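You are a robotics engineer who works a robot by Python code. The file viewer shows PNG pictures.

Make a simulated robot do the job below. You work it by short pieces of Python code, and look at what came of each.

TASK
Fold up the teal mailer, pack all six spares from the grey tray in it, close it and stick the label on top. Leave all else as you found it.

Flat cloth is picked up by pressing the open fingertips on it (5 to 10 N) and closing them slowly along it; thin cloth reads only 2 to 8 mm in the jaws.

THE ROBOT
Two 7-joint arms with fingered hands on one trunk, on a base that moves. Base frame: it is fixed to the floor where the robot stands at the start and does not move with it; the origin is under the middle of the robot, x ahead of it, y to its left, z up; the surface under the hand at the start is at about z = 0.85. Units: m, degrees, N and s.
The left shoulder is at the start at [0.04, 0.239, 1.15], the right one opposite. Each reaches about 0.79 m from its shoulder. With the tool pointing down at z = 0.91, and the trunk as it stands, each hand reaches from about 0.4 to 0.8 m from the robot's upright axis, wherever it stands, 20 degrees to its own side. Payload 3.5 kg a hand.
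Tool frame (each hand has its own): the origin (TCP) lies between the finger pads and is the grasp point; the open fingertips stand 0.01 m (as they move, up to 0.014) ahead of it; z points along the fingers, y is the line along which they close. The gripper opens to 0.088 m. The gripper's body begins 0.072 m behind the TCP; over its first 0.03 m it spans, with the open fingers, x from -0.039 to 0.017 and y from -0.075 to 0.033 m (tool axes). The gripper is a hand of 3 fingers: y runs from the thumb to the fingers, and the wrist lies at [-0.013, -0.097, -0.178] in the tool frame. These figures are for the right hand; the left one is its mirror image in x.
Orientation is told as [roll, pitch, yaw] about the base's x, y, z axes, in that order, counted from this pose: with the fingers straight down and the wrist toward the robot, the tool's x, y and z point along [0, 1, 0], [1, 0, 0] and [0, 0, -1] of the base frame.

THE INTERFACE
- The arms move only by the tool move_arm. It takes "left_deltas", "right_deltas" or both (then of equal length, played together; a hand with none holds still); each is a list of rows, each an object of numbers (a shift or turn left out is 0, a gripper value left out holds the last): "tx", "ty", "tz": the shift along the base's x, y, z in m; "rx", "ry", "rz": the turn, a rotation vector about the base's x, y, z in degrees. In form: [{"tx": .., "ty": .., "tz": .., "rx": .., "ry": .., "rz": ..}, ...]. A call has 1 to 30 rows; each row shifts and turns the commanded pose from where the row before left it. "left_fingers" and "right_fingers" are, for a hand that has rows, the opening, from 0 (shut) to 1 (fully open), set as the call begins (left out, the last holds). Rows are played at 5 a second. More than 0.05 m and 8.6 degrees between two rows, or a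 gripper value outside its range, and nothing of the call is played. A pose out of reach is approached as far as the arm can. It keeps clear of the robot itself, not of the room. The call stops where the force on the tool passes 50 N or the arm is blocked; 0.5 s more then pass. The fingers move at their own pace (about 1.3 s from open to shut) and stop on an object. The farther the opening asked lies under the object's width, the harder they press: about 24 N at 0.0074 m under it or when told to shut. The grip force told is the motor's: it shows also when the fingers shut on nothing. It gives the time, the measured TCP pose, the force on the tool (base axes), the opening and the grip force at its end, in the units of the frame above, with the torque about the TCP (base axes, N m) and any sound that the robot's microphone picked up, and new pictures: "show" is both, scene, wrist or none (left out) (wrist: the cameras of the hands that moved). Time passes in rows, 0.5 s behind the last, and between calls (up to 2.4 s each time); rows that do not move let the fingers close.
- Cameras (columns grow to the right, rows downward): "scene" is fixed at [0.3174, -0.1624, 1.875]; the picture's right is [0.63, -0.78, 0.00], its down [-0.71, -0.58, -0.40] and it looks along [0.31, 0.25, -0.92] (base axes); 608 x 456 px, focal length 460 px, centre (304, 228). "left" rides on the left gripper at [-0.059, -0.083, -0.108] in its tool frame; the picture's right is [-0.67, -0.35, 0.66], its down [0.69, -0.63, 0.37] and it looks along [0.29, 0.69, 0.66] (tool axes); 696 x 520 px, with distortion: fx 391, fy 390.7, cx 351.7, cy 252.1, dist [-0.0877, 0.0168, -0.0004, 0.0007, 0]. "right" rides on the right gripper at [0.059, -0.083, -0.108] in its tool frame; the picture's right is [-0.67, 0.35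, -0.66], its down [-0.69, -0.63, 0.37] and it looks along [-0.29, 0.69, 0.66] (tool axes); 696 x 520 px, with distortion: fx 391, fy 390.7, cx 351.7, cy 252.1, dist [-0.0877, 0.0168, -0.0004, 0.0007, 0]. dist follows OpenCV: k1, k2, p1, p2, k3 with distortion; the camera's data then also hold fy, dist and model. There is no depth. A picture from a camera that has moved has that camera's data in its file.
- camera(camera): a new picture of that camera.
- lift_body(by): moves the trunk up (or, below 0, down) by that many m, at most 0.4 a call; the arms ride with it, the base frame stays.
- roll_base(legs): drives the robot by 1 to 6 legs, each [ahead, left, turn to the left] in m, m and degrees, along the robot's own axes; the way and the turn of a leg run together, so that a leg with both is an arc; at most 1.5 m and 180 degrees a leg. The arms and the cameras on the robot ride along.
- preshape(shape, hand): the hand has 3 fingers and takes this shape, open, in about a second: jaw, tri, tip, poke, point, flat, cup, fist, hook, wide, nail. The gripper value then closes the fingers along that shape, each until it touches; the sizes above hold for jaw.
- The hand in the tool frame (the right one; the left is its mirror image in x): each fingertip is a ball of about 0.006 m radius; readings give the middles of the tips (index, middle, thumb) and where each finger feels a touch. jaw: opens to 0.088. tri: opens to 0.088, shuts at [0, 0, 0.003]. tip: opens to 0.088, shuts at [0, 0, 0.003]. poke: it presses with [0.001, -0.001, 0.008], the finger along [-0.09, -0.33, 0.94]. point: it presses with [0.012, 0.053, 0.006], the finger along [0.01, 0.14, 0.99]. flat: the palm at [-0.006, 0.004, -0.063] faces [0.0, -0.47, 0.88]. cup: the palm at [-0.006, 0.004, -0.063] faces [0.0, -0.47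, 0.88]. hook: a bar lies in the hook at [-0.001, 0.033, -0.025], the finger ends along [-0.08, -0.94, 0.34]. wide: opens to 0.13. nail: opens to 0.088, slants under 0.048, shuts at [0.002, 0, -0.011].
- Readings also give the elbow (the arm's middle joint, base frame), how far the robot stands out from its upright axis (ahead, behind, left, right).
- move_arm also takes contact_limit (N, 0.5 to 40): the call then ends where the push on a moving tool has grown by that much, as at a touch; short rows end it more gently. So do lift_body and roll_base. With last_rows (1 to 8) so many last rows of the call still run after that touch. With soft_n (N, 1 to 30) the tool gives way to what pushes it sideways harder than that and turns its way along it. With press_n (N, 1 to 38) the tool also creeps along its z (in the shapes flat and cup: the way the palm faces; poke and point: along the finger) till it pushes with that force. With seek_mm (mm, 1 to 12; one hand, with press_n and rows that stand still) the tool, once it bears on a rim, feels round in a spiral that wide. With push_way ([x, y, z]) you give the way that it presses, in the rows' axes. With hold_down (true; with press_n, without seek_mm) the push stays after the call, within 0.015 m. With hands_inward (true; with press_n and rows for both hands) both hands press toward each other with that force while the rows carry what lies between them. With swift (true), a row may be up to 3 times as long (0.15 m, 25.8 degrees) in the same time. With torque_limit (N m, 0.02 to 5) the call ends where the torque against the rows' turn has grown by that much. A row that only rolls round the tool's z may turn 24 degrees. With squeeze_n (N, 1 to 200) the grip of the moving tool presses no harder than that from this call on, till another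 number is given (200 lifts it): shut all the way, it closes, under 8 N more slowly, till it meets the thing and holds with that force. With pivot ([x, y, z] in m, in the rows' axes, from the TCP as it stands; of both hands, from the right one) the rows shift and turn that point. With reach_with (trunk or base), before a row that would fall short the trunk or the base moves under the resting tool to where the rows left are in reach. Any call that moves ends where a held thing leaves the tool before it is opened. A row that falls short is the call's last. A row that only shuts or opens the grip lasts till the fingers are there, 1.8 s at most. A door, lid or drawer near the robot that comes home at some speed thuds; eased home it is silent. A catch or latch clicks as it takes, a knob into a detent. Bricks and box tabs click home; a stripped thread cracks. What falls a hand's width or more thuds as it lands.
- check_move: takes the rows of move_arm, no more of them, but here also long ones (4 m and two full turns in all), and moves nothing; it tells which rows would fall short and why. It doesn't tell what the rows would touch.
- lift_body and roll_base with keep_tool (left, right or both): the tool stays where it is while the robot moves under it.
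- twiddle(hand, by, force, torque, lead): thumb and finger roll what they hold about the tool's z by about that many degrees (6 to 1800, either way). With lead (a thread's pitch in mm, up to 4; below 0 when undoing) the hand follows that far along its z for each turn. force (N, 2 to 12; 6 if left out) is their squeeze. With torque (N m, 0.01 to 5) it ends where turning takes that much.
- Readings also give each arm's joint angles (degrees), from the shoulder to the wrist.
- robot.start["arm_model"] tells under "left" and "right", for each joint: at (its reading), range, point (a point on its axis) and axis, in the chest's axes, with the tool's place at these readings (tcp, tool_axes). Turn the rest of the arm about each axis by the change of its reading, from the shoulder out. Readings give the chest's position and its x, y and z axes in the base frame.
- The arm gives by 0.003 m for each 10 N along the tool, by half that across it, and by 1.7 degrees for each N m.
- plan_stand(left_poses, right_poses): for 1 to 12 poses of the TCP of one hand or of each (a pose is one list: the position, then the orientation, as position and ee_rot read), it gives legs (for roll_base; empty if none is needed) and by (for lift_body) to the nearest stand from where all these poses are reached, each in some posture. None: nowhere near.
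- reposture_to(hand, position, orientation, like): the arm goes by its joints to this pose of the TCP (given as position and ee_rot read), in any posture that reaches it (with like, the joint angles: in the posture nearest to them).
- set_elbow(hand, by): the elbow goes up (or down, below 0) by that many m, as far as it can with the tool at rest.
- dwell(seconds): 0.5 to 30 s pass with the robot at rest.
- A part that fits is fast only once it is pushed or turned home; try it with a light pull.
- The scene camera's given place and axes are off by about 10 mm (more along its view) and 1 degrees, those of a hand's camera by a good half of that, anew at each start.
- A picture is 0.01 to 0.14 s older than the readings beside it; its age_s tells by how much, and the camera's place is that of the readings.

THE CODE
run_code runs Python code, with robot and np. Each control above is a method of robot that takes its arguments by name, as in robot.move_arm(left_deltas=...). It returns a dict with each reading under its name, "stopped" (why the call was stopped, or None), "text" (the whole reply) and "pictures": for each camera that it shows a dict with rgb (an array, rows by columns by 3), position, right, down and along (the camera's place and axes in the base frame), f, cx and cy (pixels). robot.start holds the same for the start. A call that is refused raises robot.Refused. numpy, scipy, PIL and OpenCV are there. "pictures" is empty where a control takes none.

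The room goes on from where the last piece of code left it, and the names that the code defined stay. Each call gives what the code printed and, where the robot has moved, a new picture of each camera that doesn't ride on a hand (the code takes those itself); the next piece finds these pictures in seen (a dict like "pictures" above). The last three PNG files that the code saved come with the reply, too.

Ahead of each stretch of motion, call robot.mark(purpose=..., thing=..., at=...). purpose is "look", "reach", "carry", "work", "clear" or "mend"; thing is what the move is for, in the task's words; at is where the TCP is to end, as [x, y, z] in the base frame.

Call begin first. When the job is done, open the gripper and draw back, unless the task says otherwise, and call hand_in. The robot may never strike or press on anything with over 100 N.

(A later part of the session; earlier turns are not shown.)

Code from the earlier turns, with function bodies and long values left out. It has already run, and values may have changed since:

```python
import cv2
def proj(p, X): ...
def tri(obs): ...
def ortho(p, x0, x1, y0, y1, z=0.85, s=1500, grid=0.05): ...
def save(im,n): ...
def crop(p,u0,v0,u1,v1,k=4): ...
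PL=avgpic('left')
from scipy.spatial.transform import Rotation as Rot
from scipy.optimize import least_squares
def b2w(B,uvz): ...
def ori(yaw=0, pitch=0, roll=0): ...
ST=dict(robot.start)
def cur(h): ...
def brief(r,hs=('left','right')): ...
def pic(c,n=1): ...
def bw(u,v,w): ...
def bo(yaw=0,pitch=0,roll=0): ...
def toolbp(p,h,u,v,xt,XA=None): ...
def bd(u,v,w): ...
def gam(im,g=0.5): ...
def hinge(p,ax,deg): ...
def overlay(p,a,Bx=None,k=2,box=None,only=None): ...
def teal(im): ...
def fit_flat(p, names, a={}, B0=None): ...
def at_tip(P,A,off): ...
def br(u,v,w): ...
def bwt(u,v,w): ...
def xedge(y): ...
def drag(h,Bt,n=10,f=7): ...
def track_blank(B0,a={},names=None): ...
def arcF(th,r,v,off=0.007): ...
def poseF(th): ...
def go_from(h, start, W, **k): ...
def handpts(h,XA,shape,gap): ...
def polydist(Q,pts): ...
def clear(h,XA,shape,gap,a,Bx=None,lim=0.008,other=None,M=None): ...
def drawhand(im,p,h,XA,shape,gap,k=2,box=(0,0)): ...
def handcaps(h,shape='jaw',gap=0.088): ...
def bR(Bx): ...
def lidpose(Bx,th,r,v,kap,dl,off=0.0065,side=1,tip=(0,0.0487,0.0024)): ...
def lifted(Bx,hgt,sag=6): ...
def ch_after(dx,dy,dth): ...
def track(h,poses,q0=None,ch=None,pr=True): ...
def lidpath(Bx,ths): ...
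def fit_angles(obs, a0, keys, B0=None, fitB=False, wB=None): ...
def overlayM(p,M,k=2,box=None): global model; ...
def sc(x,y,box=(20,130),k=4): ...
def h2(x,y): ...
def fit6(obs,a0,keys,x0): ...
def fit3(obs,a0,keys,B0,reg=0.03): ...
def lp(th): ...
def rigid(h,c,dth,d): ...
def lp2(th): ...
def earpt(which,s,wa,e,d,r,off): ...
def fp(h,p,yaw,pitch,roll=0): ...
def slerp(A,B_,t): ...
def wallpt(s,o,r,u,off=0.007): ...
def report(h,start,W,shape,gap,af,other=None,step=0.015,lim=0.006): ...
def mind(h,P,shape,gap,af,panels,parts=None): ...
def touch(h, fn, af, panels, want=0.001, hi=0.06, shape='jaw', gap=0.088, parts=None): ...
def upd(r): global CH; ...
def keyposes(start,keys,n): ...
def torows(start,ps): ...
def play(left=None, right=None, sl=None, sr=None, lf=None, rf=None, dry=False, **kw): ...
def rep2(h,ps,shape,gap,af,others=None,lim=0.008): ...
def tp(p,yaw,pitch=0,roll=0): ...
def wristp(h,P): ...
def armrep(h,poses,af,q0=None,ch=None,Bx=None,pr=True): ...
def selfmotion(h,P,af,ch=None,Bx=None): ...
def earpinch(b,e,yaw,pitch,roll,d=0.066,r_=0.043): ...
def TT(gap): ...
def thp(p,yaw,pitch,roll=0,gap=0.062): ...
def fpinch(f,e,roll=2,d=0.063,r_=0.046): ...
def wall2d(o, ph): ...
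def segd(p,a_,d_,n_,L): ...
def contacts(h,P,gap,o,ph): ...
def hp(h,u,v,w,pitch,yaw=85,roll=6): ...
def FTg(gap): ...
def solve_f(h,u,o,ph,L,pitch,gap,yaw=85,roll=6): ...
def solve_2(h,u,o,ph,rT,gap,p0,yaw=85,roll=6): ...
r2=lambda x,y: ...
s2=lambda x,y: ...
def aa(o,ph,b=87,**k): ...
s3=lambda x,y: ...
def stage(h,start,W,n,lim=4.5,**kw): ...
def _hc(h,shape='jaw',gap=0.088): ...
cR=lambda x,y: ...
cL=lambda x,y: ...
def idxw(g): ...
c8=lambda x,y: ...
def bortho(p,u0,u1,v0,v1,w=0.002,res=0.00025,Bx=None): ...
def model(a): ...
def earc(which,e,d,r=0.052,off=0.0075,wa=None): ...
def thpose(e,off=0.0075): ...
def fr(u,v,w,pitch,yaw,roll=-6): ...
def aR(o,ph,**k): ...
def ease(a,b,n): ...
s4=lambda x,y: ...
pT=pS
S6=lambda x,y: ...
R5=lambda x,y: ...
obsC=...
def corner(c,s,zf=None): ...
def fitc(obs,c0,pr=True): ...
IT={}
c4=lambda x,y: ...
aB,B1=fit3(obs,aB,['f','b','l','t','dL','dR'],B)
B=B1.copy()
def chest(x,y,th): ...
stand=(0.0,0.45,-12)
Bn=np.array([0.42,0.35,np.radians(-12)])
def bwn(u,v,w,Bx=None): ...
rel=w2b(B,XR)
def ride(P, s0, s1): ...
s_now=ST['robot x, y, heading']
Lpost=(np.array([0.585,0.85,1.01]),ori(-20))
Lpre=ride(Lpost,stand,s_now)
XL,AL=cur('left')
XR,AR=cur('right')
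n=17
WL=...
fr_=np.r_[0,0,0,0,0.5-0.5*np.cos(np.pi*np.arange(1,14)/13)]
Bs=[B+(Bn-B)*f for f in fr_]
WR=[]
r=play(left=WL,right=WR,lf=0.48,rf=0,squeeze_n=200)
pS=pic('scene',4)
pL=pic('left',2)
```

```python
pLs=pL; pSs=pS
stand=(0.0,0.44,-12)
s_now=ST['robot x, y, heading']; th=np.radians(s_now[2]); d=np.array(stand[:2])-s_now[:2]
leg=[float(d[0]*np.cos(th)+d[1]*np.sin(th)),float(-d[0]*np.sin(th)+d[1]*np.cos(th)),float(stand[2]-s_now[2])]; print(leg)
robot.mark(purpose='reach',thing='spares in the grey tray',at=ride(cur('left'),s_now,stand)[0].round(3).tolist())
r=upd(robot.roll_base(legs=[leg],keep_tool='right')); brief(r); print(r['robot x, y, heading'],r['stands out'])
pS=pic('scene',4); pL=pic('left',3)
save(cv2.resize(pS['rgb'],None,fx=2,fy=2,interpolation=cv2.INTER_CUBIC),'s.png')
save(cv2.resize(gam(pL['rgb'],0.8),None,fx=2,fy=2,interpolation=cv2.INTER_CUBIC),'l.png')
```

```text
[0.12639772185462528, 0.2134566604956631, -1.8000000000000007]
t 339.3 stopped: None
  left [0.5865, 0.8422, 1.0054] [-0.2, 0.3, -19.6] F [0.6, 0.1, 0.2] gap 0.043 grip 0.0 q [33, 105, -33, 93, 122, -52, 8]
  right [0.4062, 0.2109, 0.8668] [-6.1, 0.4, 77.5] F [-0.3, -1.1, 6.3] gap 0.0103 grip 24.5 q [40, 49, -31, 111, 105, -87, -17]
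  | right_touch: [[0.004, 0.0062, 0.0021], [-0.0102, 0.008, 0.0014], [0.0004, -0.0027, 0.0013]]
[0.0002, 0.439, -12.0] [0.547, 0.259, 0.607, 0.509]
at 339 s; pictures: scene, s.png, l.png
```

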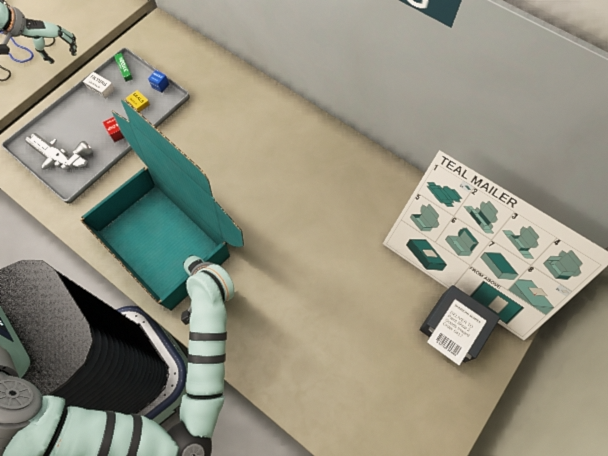

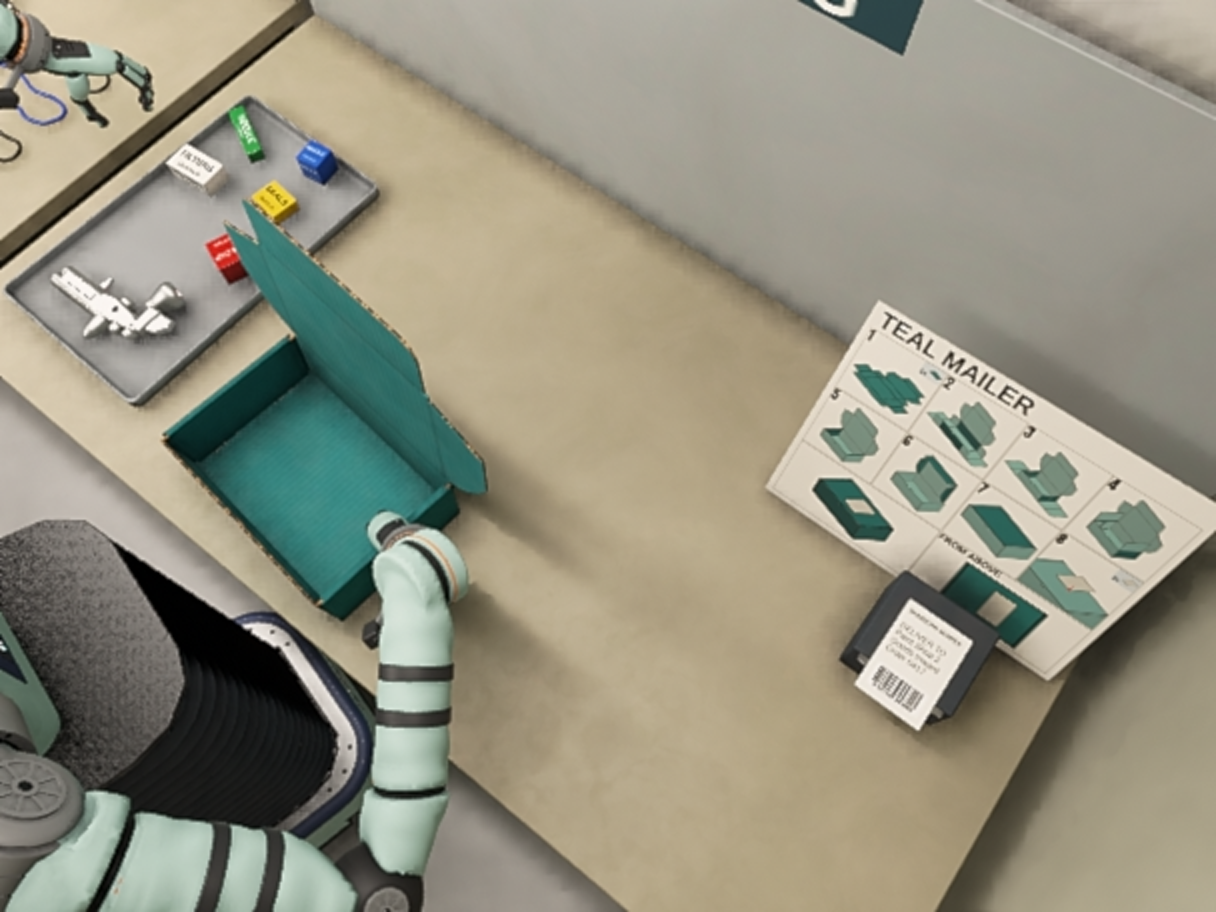

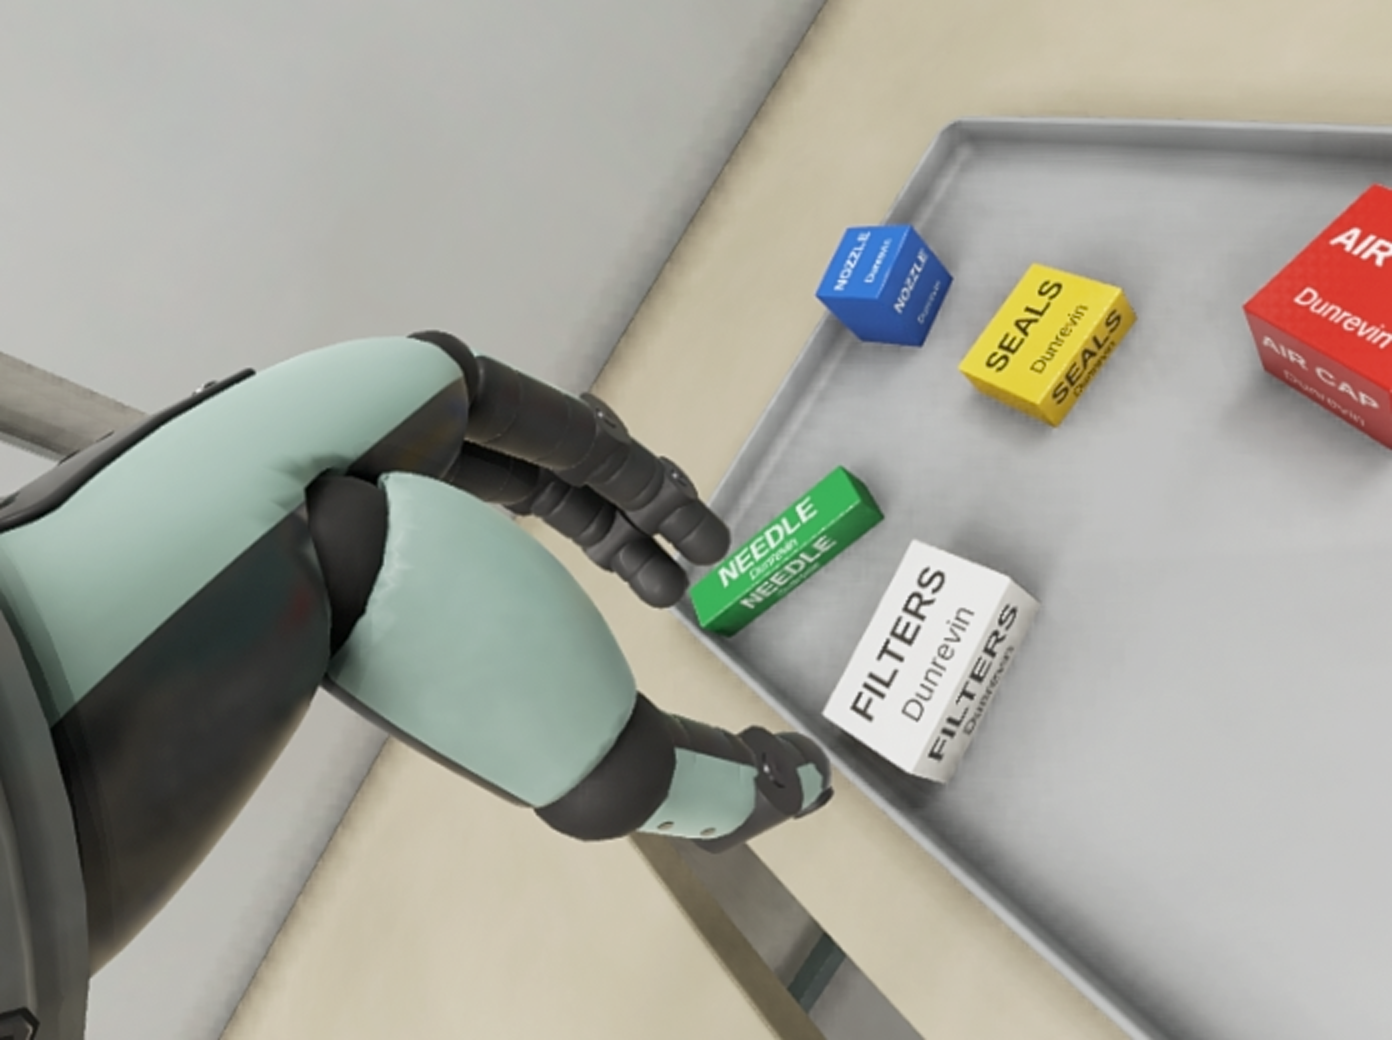

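```python
pLt=pL
obsL={'blue':[((1,1,1),(816,294)),((1,-1,1),(848,228)),((-1,-1,1),(908,225)),((-1,1,1),(881,300)),((-1,-1,0),(953,277)),((-1,1,0),(922,346)),((1,1,0),(860,340))],
'yellow':[((1,1,1),(959,370)),((1,-1,1),(1033,264)),((-1,-1,1),(1121,288)),((-1,1,1),(1046,399)),((-1,-1,0),(1137,315)),((-1,1,0),(1056,427)),((1,1,0),(974,389))],
'green':[((1,-1,1),(841,466)),((-1,1,1),(702,627)),((-1,-1,0),(884,516)),((-1,1,0),(729,636))],
'white':[((1,-1,1),(916,540)),((-1,-1,1),(1006,577)),((-1,1,1),(914,776)),((1,1,1),(822,712)),((-1,-1,0),(1040,603)),((-1,1,0),(943,783))],
'red':[((1,-1,1),(1376,185)),((1,1,1),(1243,306)),((1,1,0),(1263,372))]}
names=list(obsL)
def f(x):
    zf=x[0]; ds=x[1:3]; out=[]
    for i,n in enumerate(names):
        c=x[3+6*i:9+6*i]
        out+=[proj(pLt,corner(c,s,zf)[None])[0]-h2(*uv) for s,uv in obsL[n]]
        out+=[(proj(pT,corner(c,s,zf)[None])[0]+ds-uv)*1.5 for p,s,uv in obsC[n] if p is pT]
    return np.r_[np.concatenate(out),(zf-0.853)/0.001,ds/2]
s=least_squares(f,np.r_[0.853,0,0,np.concatenate([IT[n] for n in names])],x_scale=[.001,1,1]+[.001,.001,1,.001,.001,.001]*5)
print(s.x[:3].round(4),'rms',np.sqrt(np.mean(s.fun**2)).round(2),'max',np.abs(s.fun).max().round(1))
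ZF=float(s.x[0])
for i,n in enumerate(names): IT[n]=s.x[3+6*i:9+6*i]; print(n,IT[n].round(4))
def drawc(p,k,box,cs):
    im=np.ascontiguousarray(crop(p,*box,k))
    for c in cs:
        P={s:(proj(p,corner(c,s)[None])[0]+.5-box[:2])*k for s in [(a,b,t) for a in(-1,1) for b in(-1,1) for t in(0,1)]}
        for s1 in P:
            for s2 in P:
                if s1<s2 and sum(a!=b for a,b in zip(s1,s2))==1: cv2.line(im,tuple(P[s1].round().astype(int).tolist()),tuple(P[s2].round().astype(int).tolist()),(255,0,255),1)
    return im
save(drawc(pLt,3,(320,40,696,420),IT.values()),'l.png')
save(drawc(pLs,4,(260,180,540,520),IT.values()),'l2.png')
save(crop(pS,60,110,280,360,4),'s0.png')
print('rim',[tri([(pLt,*h2(955,120)),(pT,*S6(1135,352))])])
```

```text
[ 0.8533 -0.3597  0.0182] rms 0.75 max 2.3
blue [0.7391 0.7041 8.9124 0.0353 0.0349 0.0373]
yellow [ 0.6588  0.7071 -4.6153  0.0399  0.0494  0.0171]
green [ 7.15700e-01  8.29700e-01 -2.48179e+01  2.00000e-02  8.97000e-02
  1.77000e-02]
white [0.6283 0.8312 5.3915 0.0398 0.0699 0.0252]
red [  0.5583   0.6782 -18.8583   0.0448   0.0477   0.0365]
rim [(array([0.76231538, 0.61152365, 0.86721983]), [np.float64(0.00044838158492802553), np.float64(0.00044838158492808614)])]
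at 339 s; pictures: l.png, l2.png, s0.png
```

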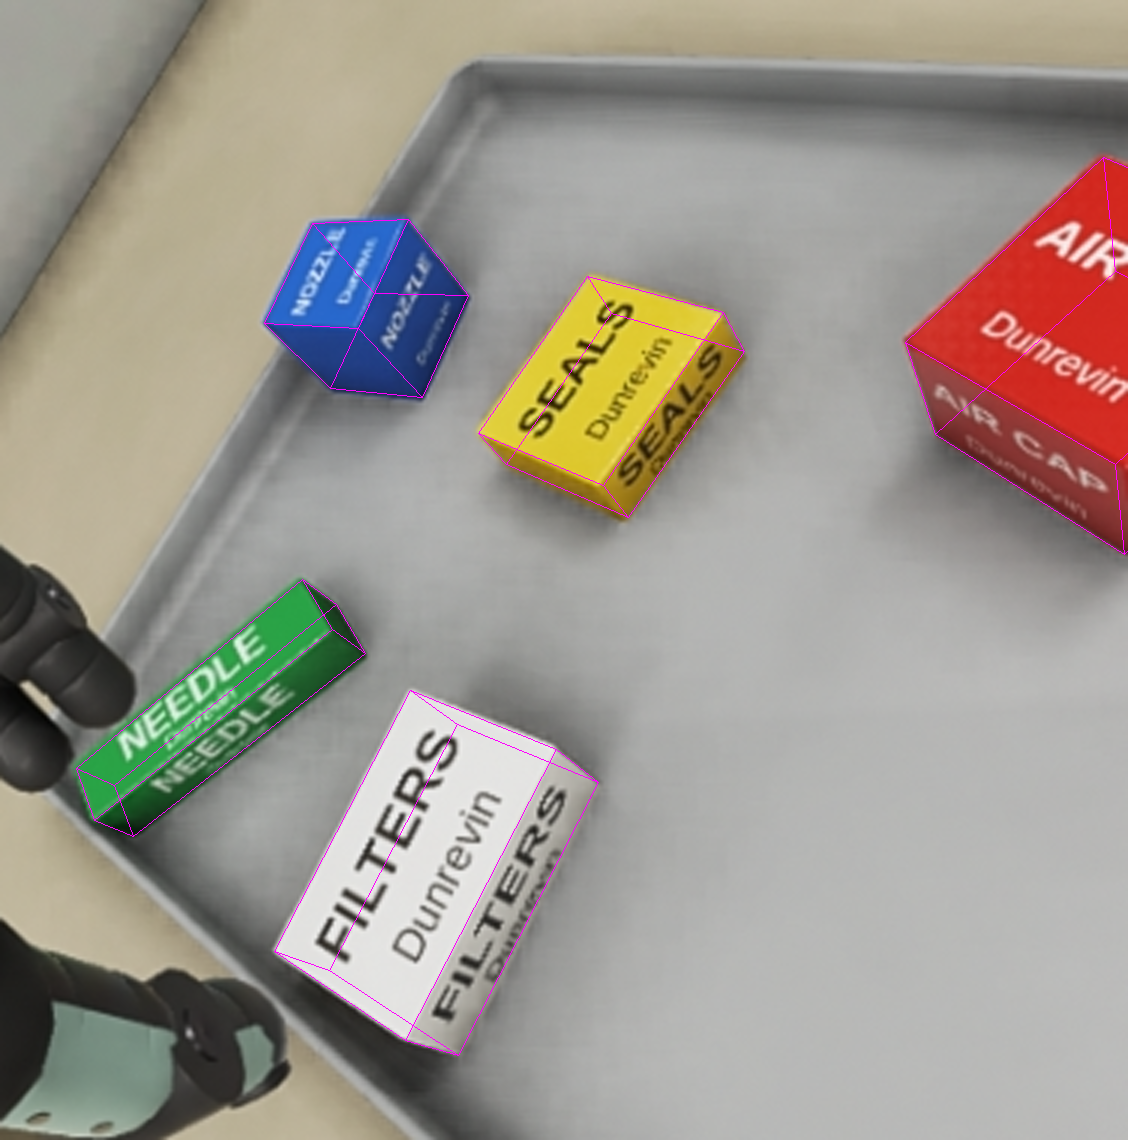

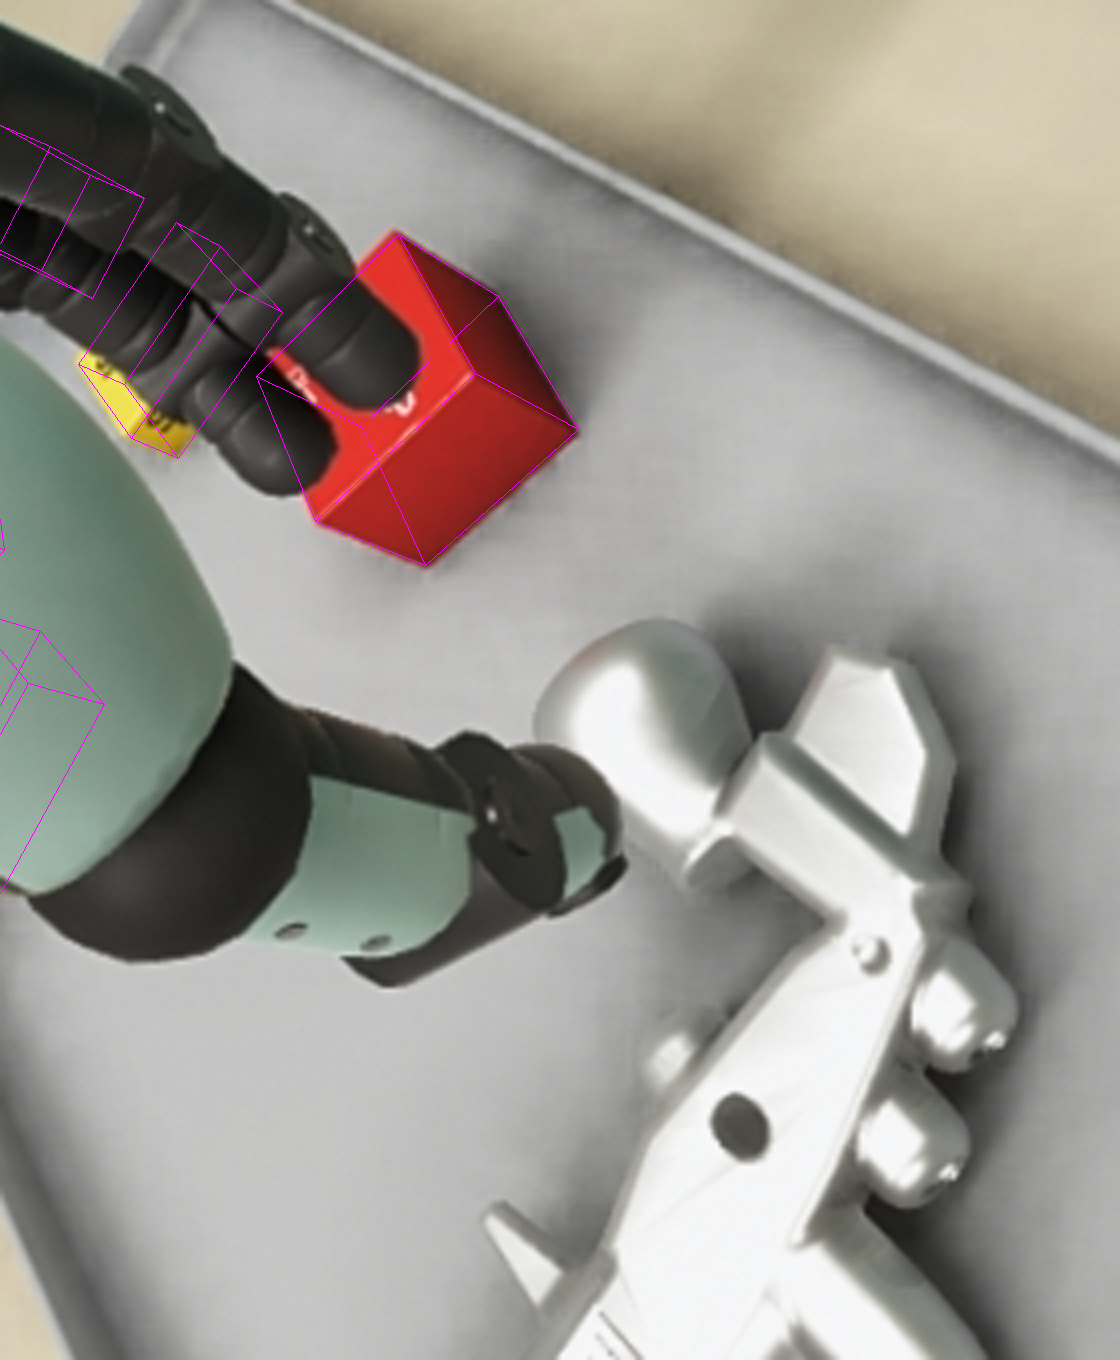

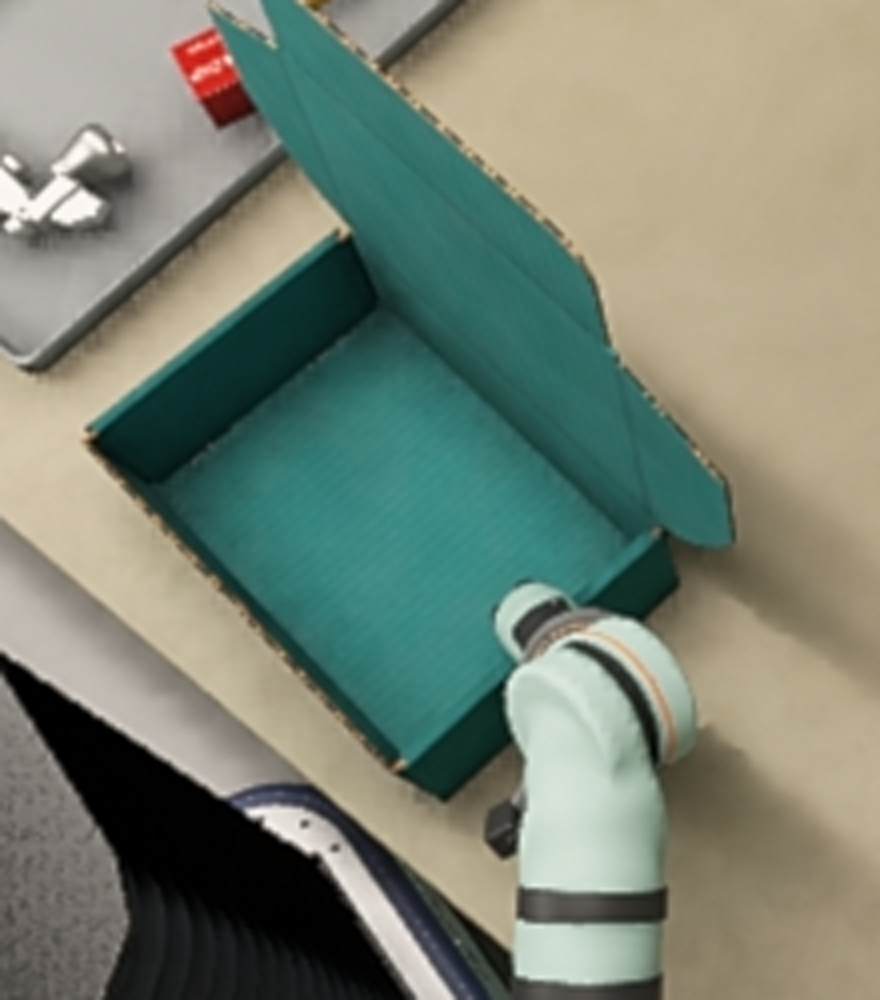

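```python
c4=lambda x,y:sc(x,y,(60,110),4)
obs=[(pS,'front',5,c4(90,442)),(pS,'front',1,c4(397,770)),(pS,'oL',1,c4(86,431)),(pS,'oL',2,c4(340,228)),(pS,'oR',1,c4(407,768)),(pS,'oR',2,c4(664,535)),(pS,'oR',3,c4(680,585)),(pS,'oR',0,c4(444,800)),
     (pS,'dL',5,c4(212,8)),(pS,'dR',5,c4(726,485)),(pS,'dR',4,c4(735,543))]
aB,B=fit3(obs,aB,['f','l'],np.array([0.4,0.35,np.radians(-3)]))
uh=np.array([np.cos(B[2]),np.sin(B[2]),0]); vh=np.array([-np.sin(B[2]),np.cos(B[2]),0])
g4=lambda x,y:sc(x,y,(260,180),4); p4=lambda x,y:sc(x,y,(140,220),4)
print('hole',tri([(pLs,*g4(740,1127)),(pT,*S6(346,717)),(PL,*p4(480,937))]))
print('spur',tri([(pLs,*g4(495,1210)),(pT,*S6(332,625)),(PL,*p4(392,920))]))
print('pin',tri([(pLs,*g4(870,953)),(PL,*p4(562,875))]))
print('horn',tri([(pLs,*g4(835,650)),(pT,*S6(515,755))]))
ims=[ortho(p,0.33,0.50,0.63,0.86,0.872,2600,grid=0.02) for p in (pLs,pT,PL)]
save(np.vstack([np.hstack(ims[:2]),np.hstack([ims[2],ims[2]*0])]),'o.png')
```

```text
[0.405  0.3537] -4.71 {'f': 86.8, 'b': 90, 'l': -7.9, 't': 0, 'efL': 90, 'efR': 90, 'ebL': 90, 'ebR': 90, 'oL': 90, 'oR': 90, 'sL': 90, 'sR': 90, 'iL': 90, 'iR': 90, 'dL': 0, 'dR': 0} res [0.2 0.1 0.4 0.3 0.9 1.1 0.4 1.  0.1 0.8 1. ]
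hole (array([0.40739851, 0.7332915 , 0.87427745]), [np.float64(0.000936198460799496), np.float64(0.002621437891256551), np.float64(0.0032100144019198483)])
spur (array([0.43544229, 0.77941856, 0.86766078]), [np.float64(0.0011307583342180878), np.float64(0.004299934548985866), np.float64(0.005037063326937068)])
pin (array([0.41014355, 0.70127102, 0.86763393]), [np.float64(0.0005364697699935076), np.float64(0.0005364697699935183)])
horn (array([0.43975577, 0.66534302, 0.87309991]), [np.float64(0.0010073731946406322), np.float64(0.001007373194640442)])
at 339 s; pictures: o.png
```

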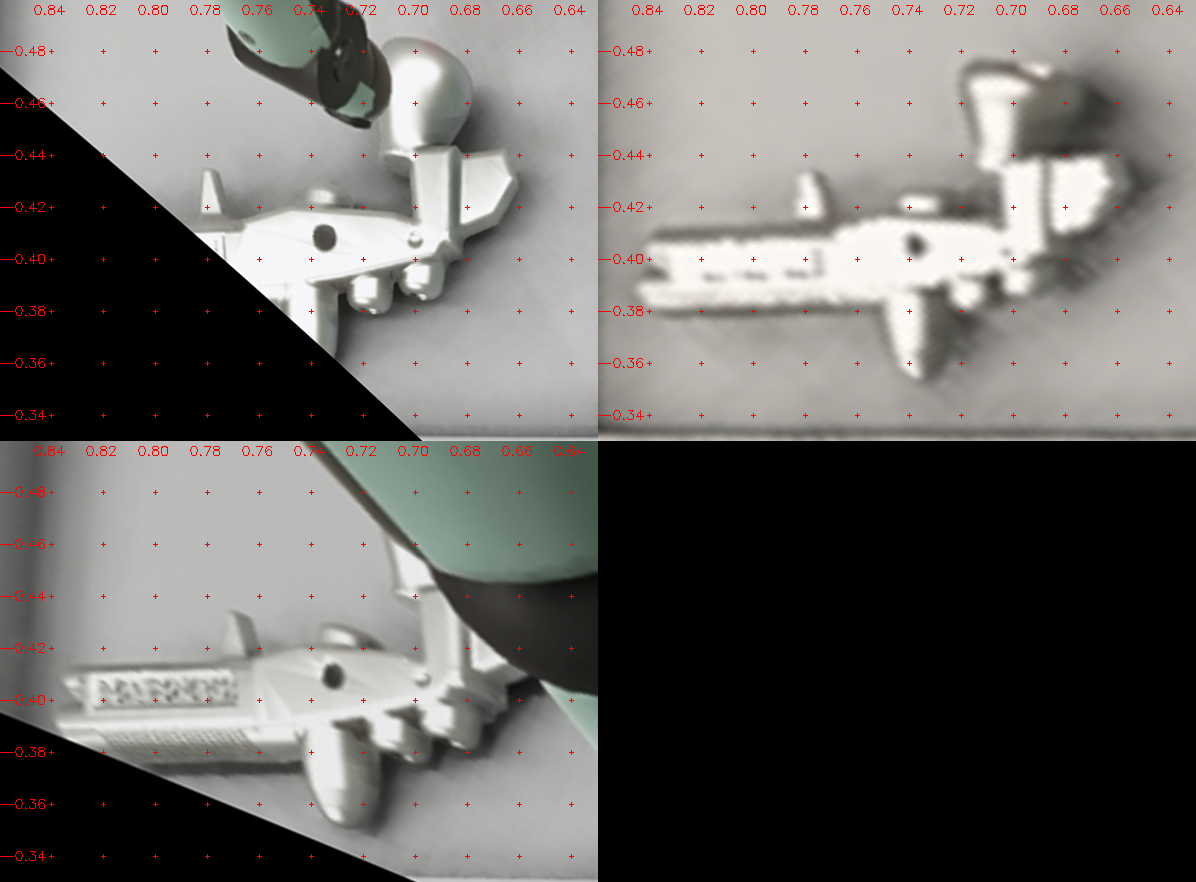

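```python
def faces(c,zf=None):
    k=lambda *s:corner(c,s,zf)
    return [np.array(f) for f in ([k(-1,-1,1),k(1,-1,1),k(1,1,1),k(-1,1,1)],[k(-1,-1,0),k(1,-1,0),k(1,-1,1),k(-1,-1,1)],[k(-1,1,0),k(1,1,0),k(1,1,1),k(-1,1,1)],[k(-1,-1,0),k(-1,1,0),k(-1,1,1),k(-1,-1,1)],[k(1,-1,0),k(1,1,0),k(1,1,1),k(1,-1,1)])]
def world(skip=(),a=None):
    M={k:b2w(B,v) for k,v in model(a or aB).items() if not k.startswith(('slot','e','base'))}
    for n,c in IT.items():
        if n not in skip:
            for i,f in enumerate(faces(c)): M[f'{n}{i}']=f
    T=[(0.337,0.613),(0.760,0.613),(0.760,0.874),(0.337,0.876)]
    for i in range(4):
        (x0,y0),(x1,y1)=T[i],T[(i+1)%4]; M[f'rim{i}']=np.array([[x0,y0,.85],[x1,y1,.85],[x1,y1,.87],[x0,y0,.87]])
    return M
def flow(start,pts,oris,v=0.042,ang=7.8,rad=0.04,acc=0.016,n=None,vend=None):
    # rounded polyline through pts; oris: list of (fraction of the way, A)
    P=[np.array(start[0],float)]+[np.array(p,float) for p in pts]; D=[P[0]]
    for i in range(1,len(P)-1):
        a,b,c=P[i-1],P[i],P[i+1]; r_=rad[i-1] if hasattr(rad,'__len__') else rad
        la,lc=np.linalg.norm(b-a),np.linalg.norm(c-b); ra=min(r_,la*(0.75 if i==1 else .5)); rc=min(r_*1.5,lc*(0.75 if i==len(P)-2 else .5))
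        p0=b+(a-b)*ra/la; p2=b+(c-b)*rc/lc
        D+=[(1-t)**2*p0+2*t*(1-t)*b+t*t*p2 for t in np.linspace(0,1,12)]
    D.append(P[-1]); D=np.array(D); s=np.r_[0,np.cumsum(np.linalg.norm(np.diff(D,axis=0),axis=1)+1e-9)]; L=s[-1]
    ss=np.linspace(0,L,400); X=np.stack([np.interp(ss,s,D[:,k]) for k in range(3)],1)
    fs=[0]+[o[0] for o in oris]; As=[start[1]]+[o[1] for o in oris]
    def A_at(f):
        if f>=fs[-1]: return As[-1]
        j=max(1,np.searchsorted(fs,f)); return slerp(As[j-1],As[j],(f-fs[j-1])/(fs[j]-fs[j-1]))
    A=[A_at(x/L) for x in ss]; ds=ss[1]
    dA=np.array([np.degrees(Rot.from_matrix(b@a.T).magnitude()) for a,b in zip(A[:-1],A[1:])]); m=(ss[1:]+ss[:-1])/2
    vv=np.minimum.reduce([np.full(399,v),np.sqrt(2*acc*m)+0.002,np.sqrt(2*(vend or acc*0.6)*(L-m))+0.002,ang*ds/np.maximum(dA,1e-9)])
    T=np.r_[0,np.cumsum(ds/vv)]; n=n or int(np.ceil(T[-1])); out=[]
    for t in np.arange(1,n+1)/n*T[-1]:
        x=np.interp(t,T,ss); out.append((np.array([np.interp(x,ss,X[:,k]) for k in range(3)]),A_at(x/L)))
    return out
def sweep(h,start,W,gap,M,shape='jaw',lim=0.008,other=None,held=None):
    worst={}; prev=start
    for i,P in enumerate(W):
        for f in (0.5,1):
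            Q=(prev[0]+(P[0]-prev[0])*f,slerp(prev[1],P[1],f))
            d=clear(h,Q,shape,gap,None,lim=lim,other=other,M=M)
            if held is not None:
                pts=Q[0]+held@Q[1].T
                for n,F in M.items():
                    x=polydist(F,pts).min()
                    if x<lim: d['held/'+n]=round(float(x)*1000)
            for k,v in d.items():
                k=k.rstrip('0123456789')
                if k not in worst or v<worst[k][0]: worst[k]=(v,i+1)
        prev=P
    print('  rows',len(W),worst)
def heldpts(c,P):
    g=np.linspace(-1,1,5); pts=np.array([corner(c,(a,b,t)) for a in g for b in g for t in(0,.5,1) if abs(a)==1 or abs(b)==1])
    return (pts-P[0])@P[1]
PLAN=dict(green=dict(h=0.0125,roll=0,uv=(-0.033,0.086)),white=dict(h=0.017,roll=7,uv=(0.050,0.085)),blue=dict(h=0.029,roll=0,uv=(-0.056,0.033)),
          yellow=dict(h=0.0135,roll=10,uv=(0.059,-0.037)),red=dict(h=0.028,roll=10,uv=(0.059,0.024)))
def grasp(n):
    c=IT[n]; p=PLAN[n]; A=ori(c[2],0,p['roll']); return (np.array([c[0],c[1],ZF+p['h']])-A@[0,0,0.003]*[1,1,0],A)
def place(n):
    p=PLAN[n]; A=bo(-90,0,p['roll']); X=bw(*p['uv'],0); X[2]=0.8535+p['h']; return (X-A@[0,0,0.003]*[1,1,0],A)
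def carry(n):
    Gp,Pp=grasp(n),place(n); zc=0.936+PLAN[n]['h']+0.022
    top=Pp[0].copy(); top[2]=zc; top-=uh*max(0,PLAN[n]['uv'][0]-0.035)*0.6
    via=bw(0.03,0.245,0); via[2]=zc+0.005
    W=flow(Gp,[Gp[0]+[0,0,0.075],via,top,Pp[0]],[(0.10,Gp[1]),(0.74,Pp[1])],rad=[0.05,0.07,0.022])
    return W
IT0={k:v.copy() for k,v in IT.items()}
for n in ['green','white','blue','yellow','red']:
    print(n); M=world(skip=[n]); Gp=grasp(n); Pp=place(n); w=IT[n][3]
    print('  grasp',clear('left',Gp,'jaw',w+0.016,None,lim=0.008,M=M))
    W=carry(n); sweep('left',Gp,W,w,M,held=heldpts(IT[n],Gp))
    print('  release',clear('left',Pp,'jaw',w+0.008,None,lim=0.006,M=M))
    X=bw(*PLAN[n]['uv'],0); IT[n]=np.r_[X[0],X[1],np.degrees(B[2])-90,IT[n][3:]]
IT={k:v.copy() for k,v in IT0.items()}
```

```text
green
  grasp {'mid/rim1': 5, 'mtip/rim1': 6, 'mtip/table': 7, 'itip/table': 8, 'ttip/table': 7}
  rows 19 {'held/rim': (0, 1), 'mtip/table': (7, 19), 'ttip/table': (8, 19)}
  release {}
white
  grasp {}
  rows 21 {'held/rim': (7, 1), 'thm/iL': (7, 20), 'held/back': (6, 21), 'held/green': (2, 20)}
  release {'thm/iL': 6}
blue
  grasp {'mtip/rim1': 7}
  rows 22 {'held/rim': (1, 1)}
  release {}
yellow
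  grasp {'itip/table': 8}
  rows 20 {'mid/dL': (8, 9), 'held/back': (8, 20)}
  release {}
red
  grasp {}
  rows 17 {'ttip/white': (6, 17)}
  release {'itip/yellow0': 6, 'itip/yellow3': 6, 'ttip/white0': 2, 'ttip/white4': 2}
at 339 s; pictures: none, as the robot has not moved
```

```python
def carry(n):
    Gp,Pp=grasp(n),place(n); zc=0.936+PLAN[n]['h']+0.022
    top=Pp[0].copy(); top[2]=zc; top-=uh*max(0,PLAN[n]['uv'][0]-0.035)*0.6
    via=bw(0.015,0.255,0); via[2]=zc+0.005
    return flow(Gp,[Gp[0]+[-0.004,-0.004,0.075],via,top,Pp[0]],[(0.10,Gp[1]),(0.74,Pp[1])],rad=[0.045,0.07,0.022])
Gp=grasp('green')
WL=flow(cur('left'),[Gp[0]+[-0.004,0,0.07],Gp[0]],[(0.6,Gp[1])],rad=0.05,n=11)
XR,AR=cur('right'); Rpark=(np.array([0.41,0.085,1.03]),ori(50))
WR=[(XR+[0,0,0.003],AR)]+flow((XR+[0,0,0.003],AR),[XR+[0,0,0.115],Rpark[0]],[(0.4,AR),(1,Rpark[1])],rad=0.025,n=10)
M=world(); sweep('left',cur('left'),WL,0.036,M); sweep('right',cur('right'),WR,0.039,M,shape='wide')
play(left=WL,right=WR,dry=True)
W=carry('green'); rows=torows(cur('left'),WL[2::2]+W); print(len(rows)); print(robot.check_move(left_deltas=rows)['text'][:700])
```

```text
rows 11 {'itip/green': (8, 10), 'mtip/green': (8, 10), 'ttip/green': (8, 10), 'mid/rim': (5, 11), 'mtip/rim': (6, 11), 'mtip/table': (7, 11), 'itip/table': (8, 11), 'ttip/table': (7, 11)}
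  rows 11 {'thm/oR': (5, 1), 'palm/oR': (-3, 1), 'palm/iR': (-6, 1)}
left rows 11 max step 0.028 1.2
right rows 11 max step 0.034 6.4
every row is in reach
left fingertips at the last pose, as now bent (base frame): [[0.738, 0.813, 0.863], [0.744, 0.826, 0.863], [0.69, 0.84, 0.863]]
right fingertips at the last pose, as now bent (base frame): [[0.412, 0.094, 1.028], [0.423, 0.087, 1.028], [0.406, 0.08, 1.029]]
24
every row is in reach
left fingertips at the last pose, as now bent (base frame): [[0.372, 0.414, 0.863], [0.387, 0.413, 0.864], [0.382, 0.469, 0.864]]
at 339 s; pictures: scene
```

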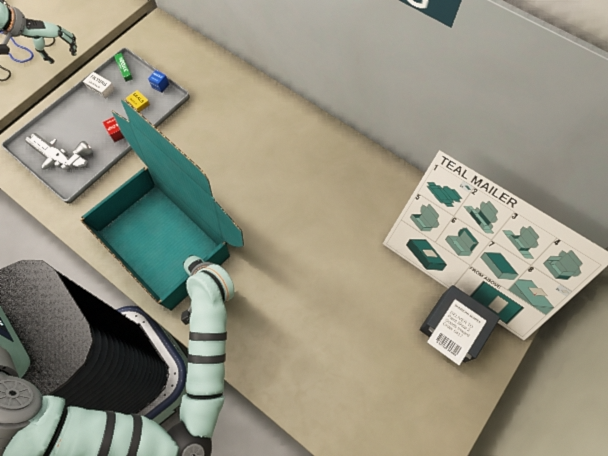

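```python
robot.mark(purpose='reach',thing='green NEEDLE spare',at=Gp[0].round(4).tolist())
r=play(left=WL,right=WR,lf=0.41,rf=0.3)
pL=pic('left',2); save(drawc(pL,2,(0,0,696,520),[IT['green']]),'l.png')
pR=pic('right',2); save(cv2.resize(gam(pR['rgb'],0.8),None,fx=1.5,fy=1.5,interpolation=cv2.INTER_CUBIC),'r.png')
```

```text
left rows 11 max step 0.028 1.2
right rows 11 max step 0.034 6.4
t 342.5 stopped: None
  left [0.7147, 0.8274, 0.8649] [-0.1, 0.1, -25.0] F [-0.2, -0.3, -0.2] gap 0.0366 grip 0.1 q [54, 62, -35, 42, 109, -63, -18]
  right [0.4096, 0.0844, 1.0296] [0.3, 0.0, 50.0] F [-0.6, -0.7, -0.9] gap 0.0386 grip 0.1 q [48, 74, -19, 108, 128, -91, 5]
  | left joints allow a turn about the tool's z of: [10.0, -110.0]
  | right joints allow a turn about the tool's z of: [120.0, -50.0]
   miss left [-1.  -2.3 -0.9] 0.2
   miss right [-0.4 -0.6 -0.4] 0.3
at 342 s; pictures: scene, l.png, r.png
```

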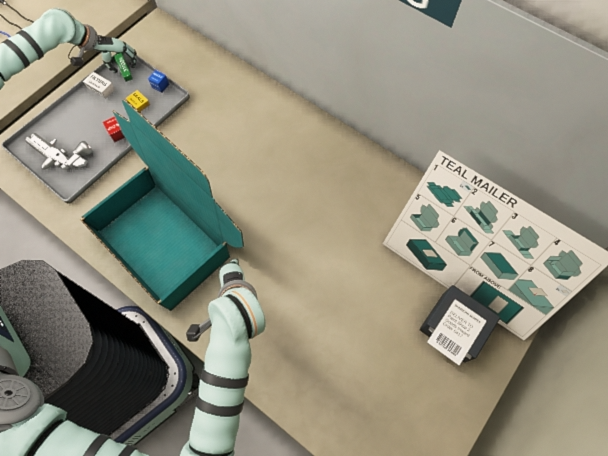

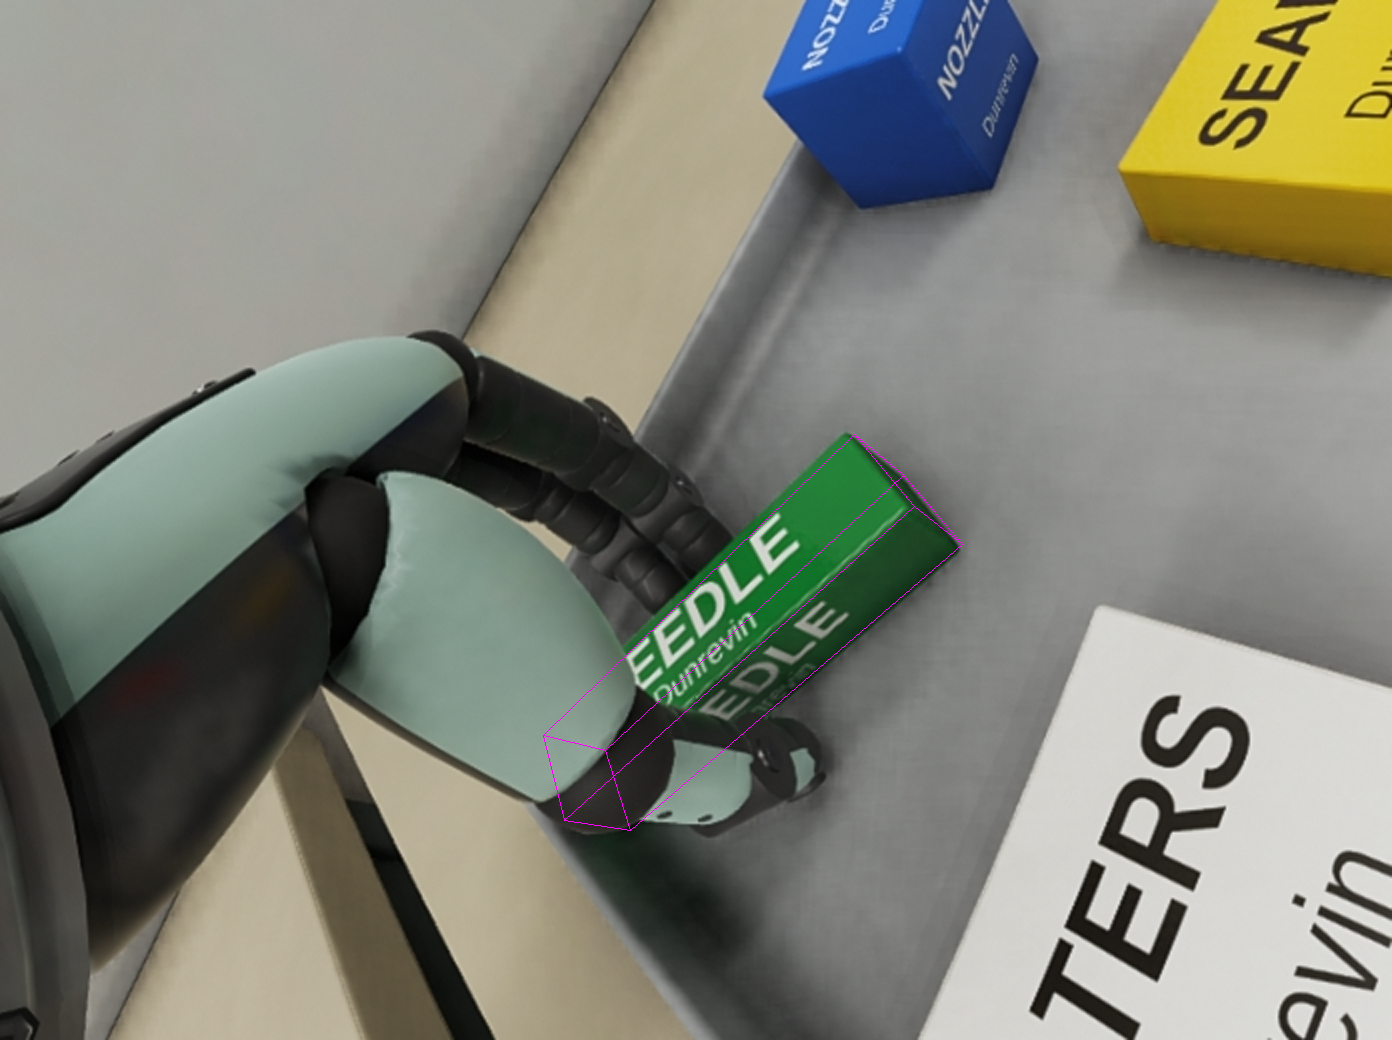

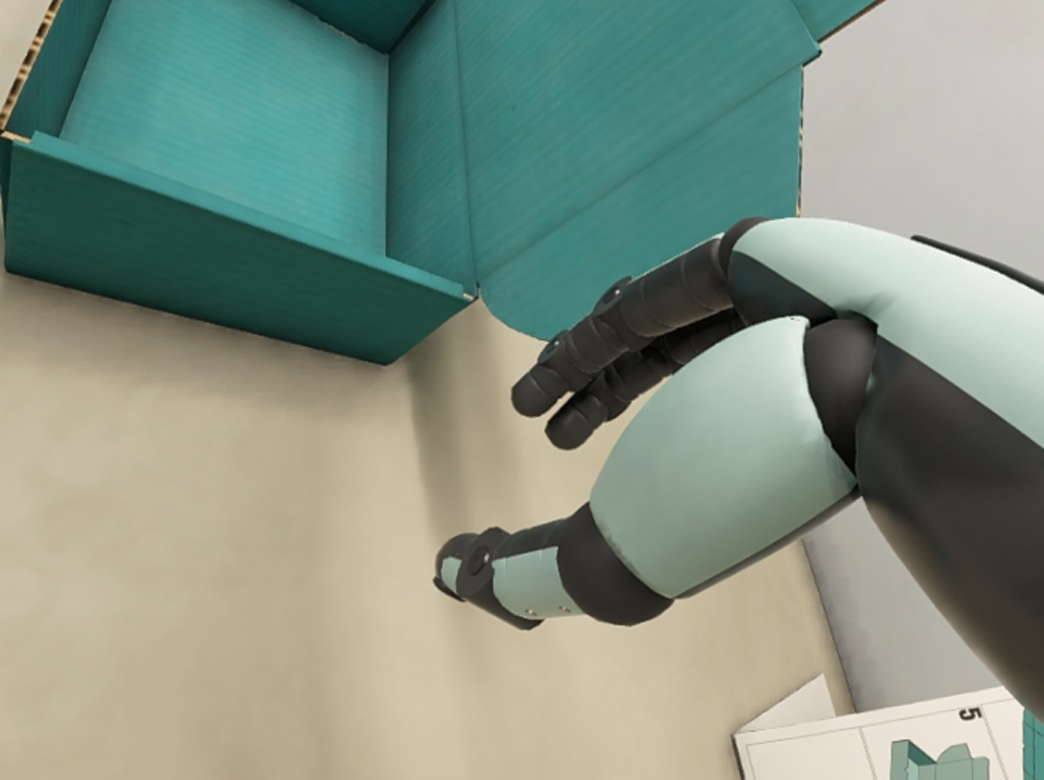

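```python
pS=pic('scene',4); save(overlay(pS,aB,B,4,(60,110,280,360),only=['front','back','lid','tuck','d','o']),'s.png')
save(overlay(pR,aB,B,2,(0,0,696,300),only=['front','back','lid','tuck','d','o','i']),'r.png')
robot.mark(purpose='reach',thing='green NEEDLE spare',at=Gp[0].round(4).tolist())
r=upd(robot.move_arm(left_deltas=[{}],left_fingers=0,squeeze_n=10)); brief(r,['left'])
```

```text
t 343.8 stopped: None
  left [0.7148, 0.8273, 0.865] [-0.1, 0.1, -25.0] F [0.3, 0.4, 1.0] gap 0.0168 grip 10.5 q [54, 62, -35, 42, 109, -63, -18]
  | left_mean force: [0.12, -0.08, -0.03]
  | left_touch: [[-0.0043, 0.01, 0.0039], [0.0092, 0.0099, 0.0027], [-0.0005, -0.0111, 0.0031]]
  | right_mean force: [0.16, -0.04, 0.0]
  | left joints allow a turn about the tool's z of: [10.0, -110.0]
at 344 s; pictures: scene, s.png, r.png
```

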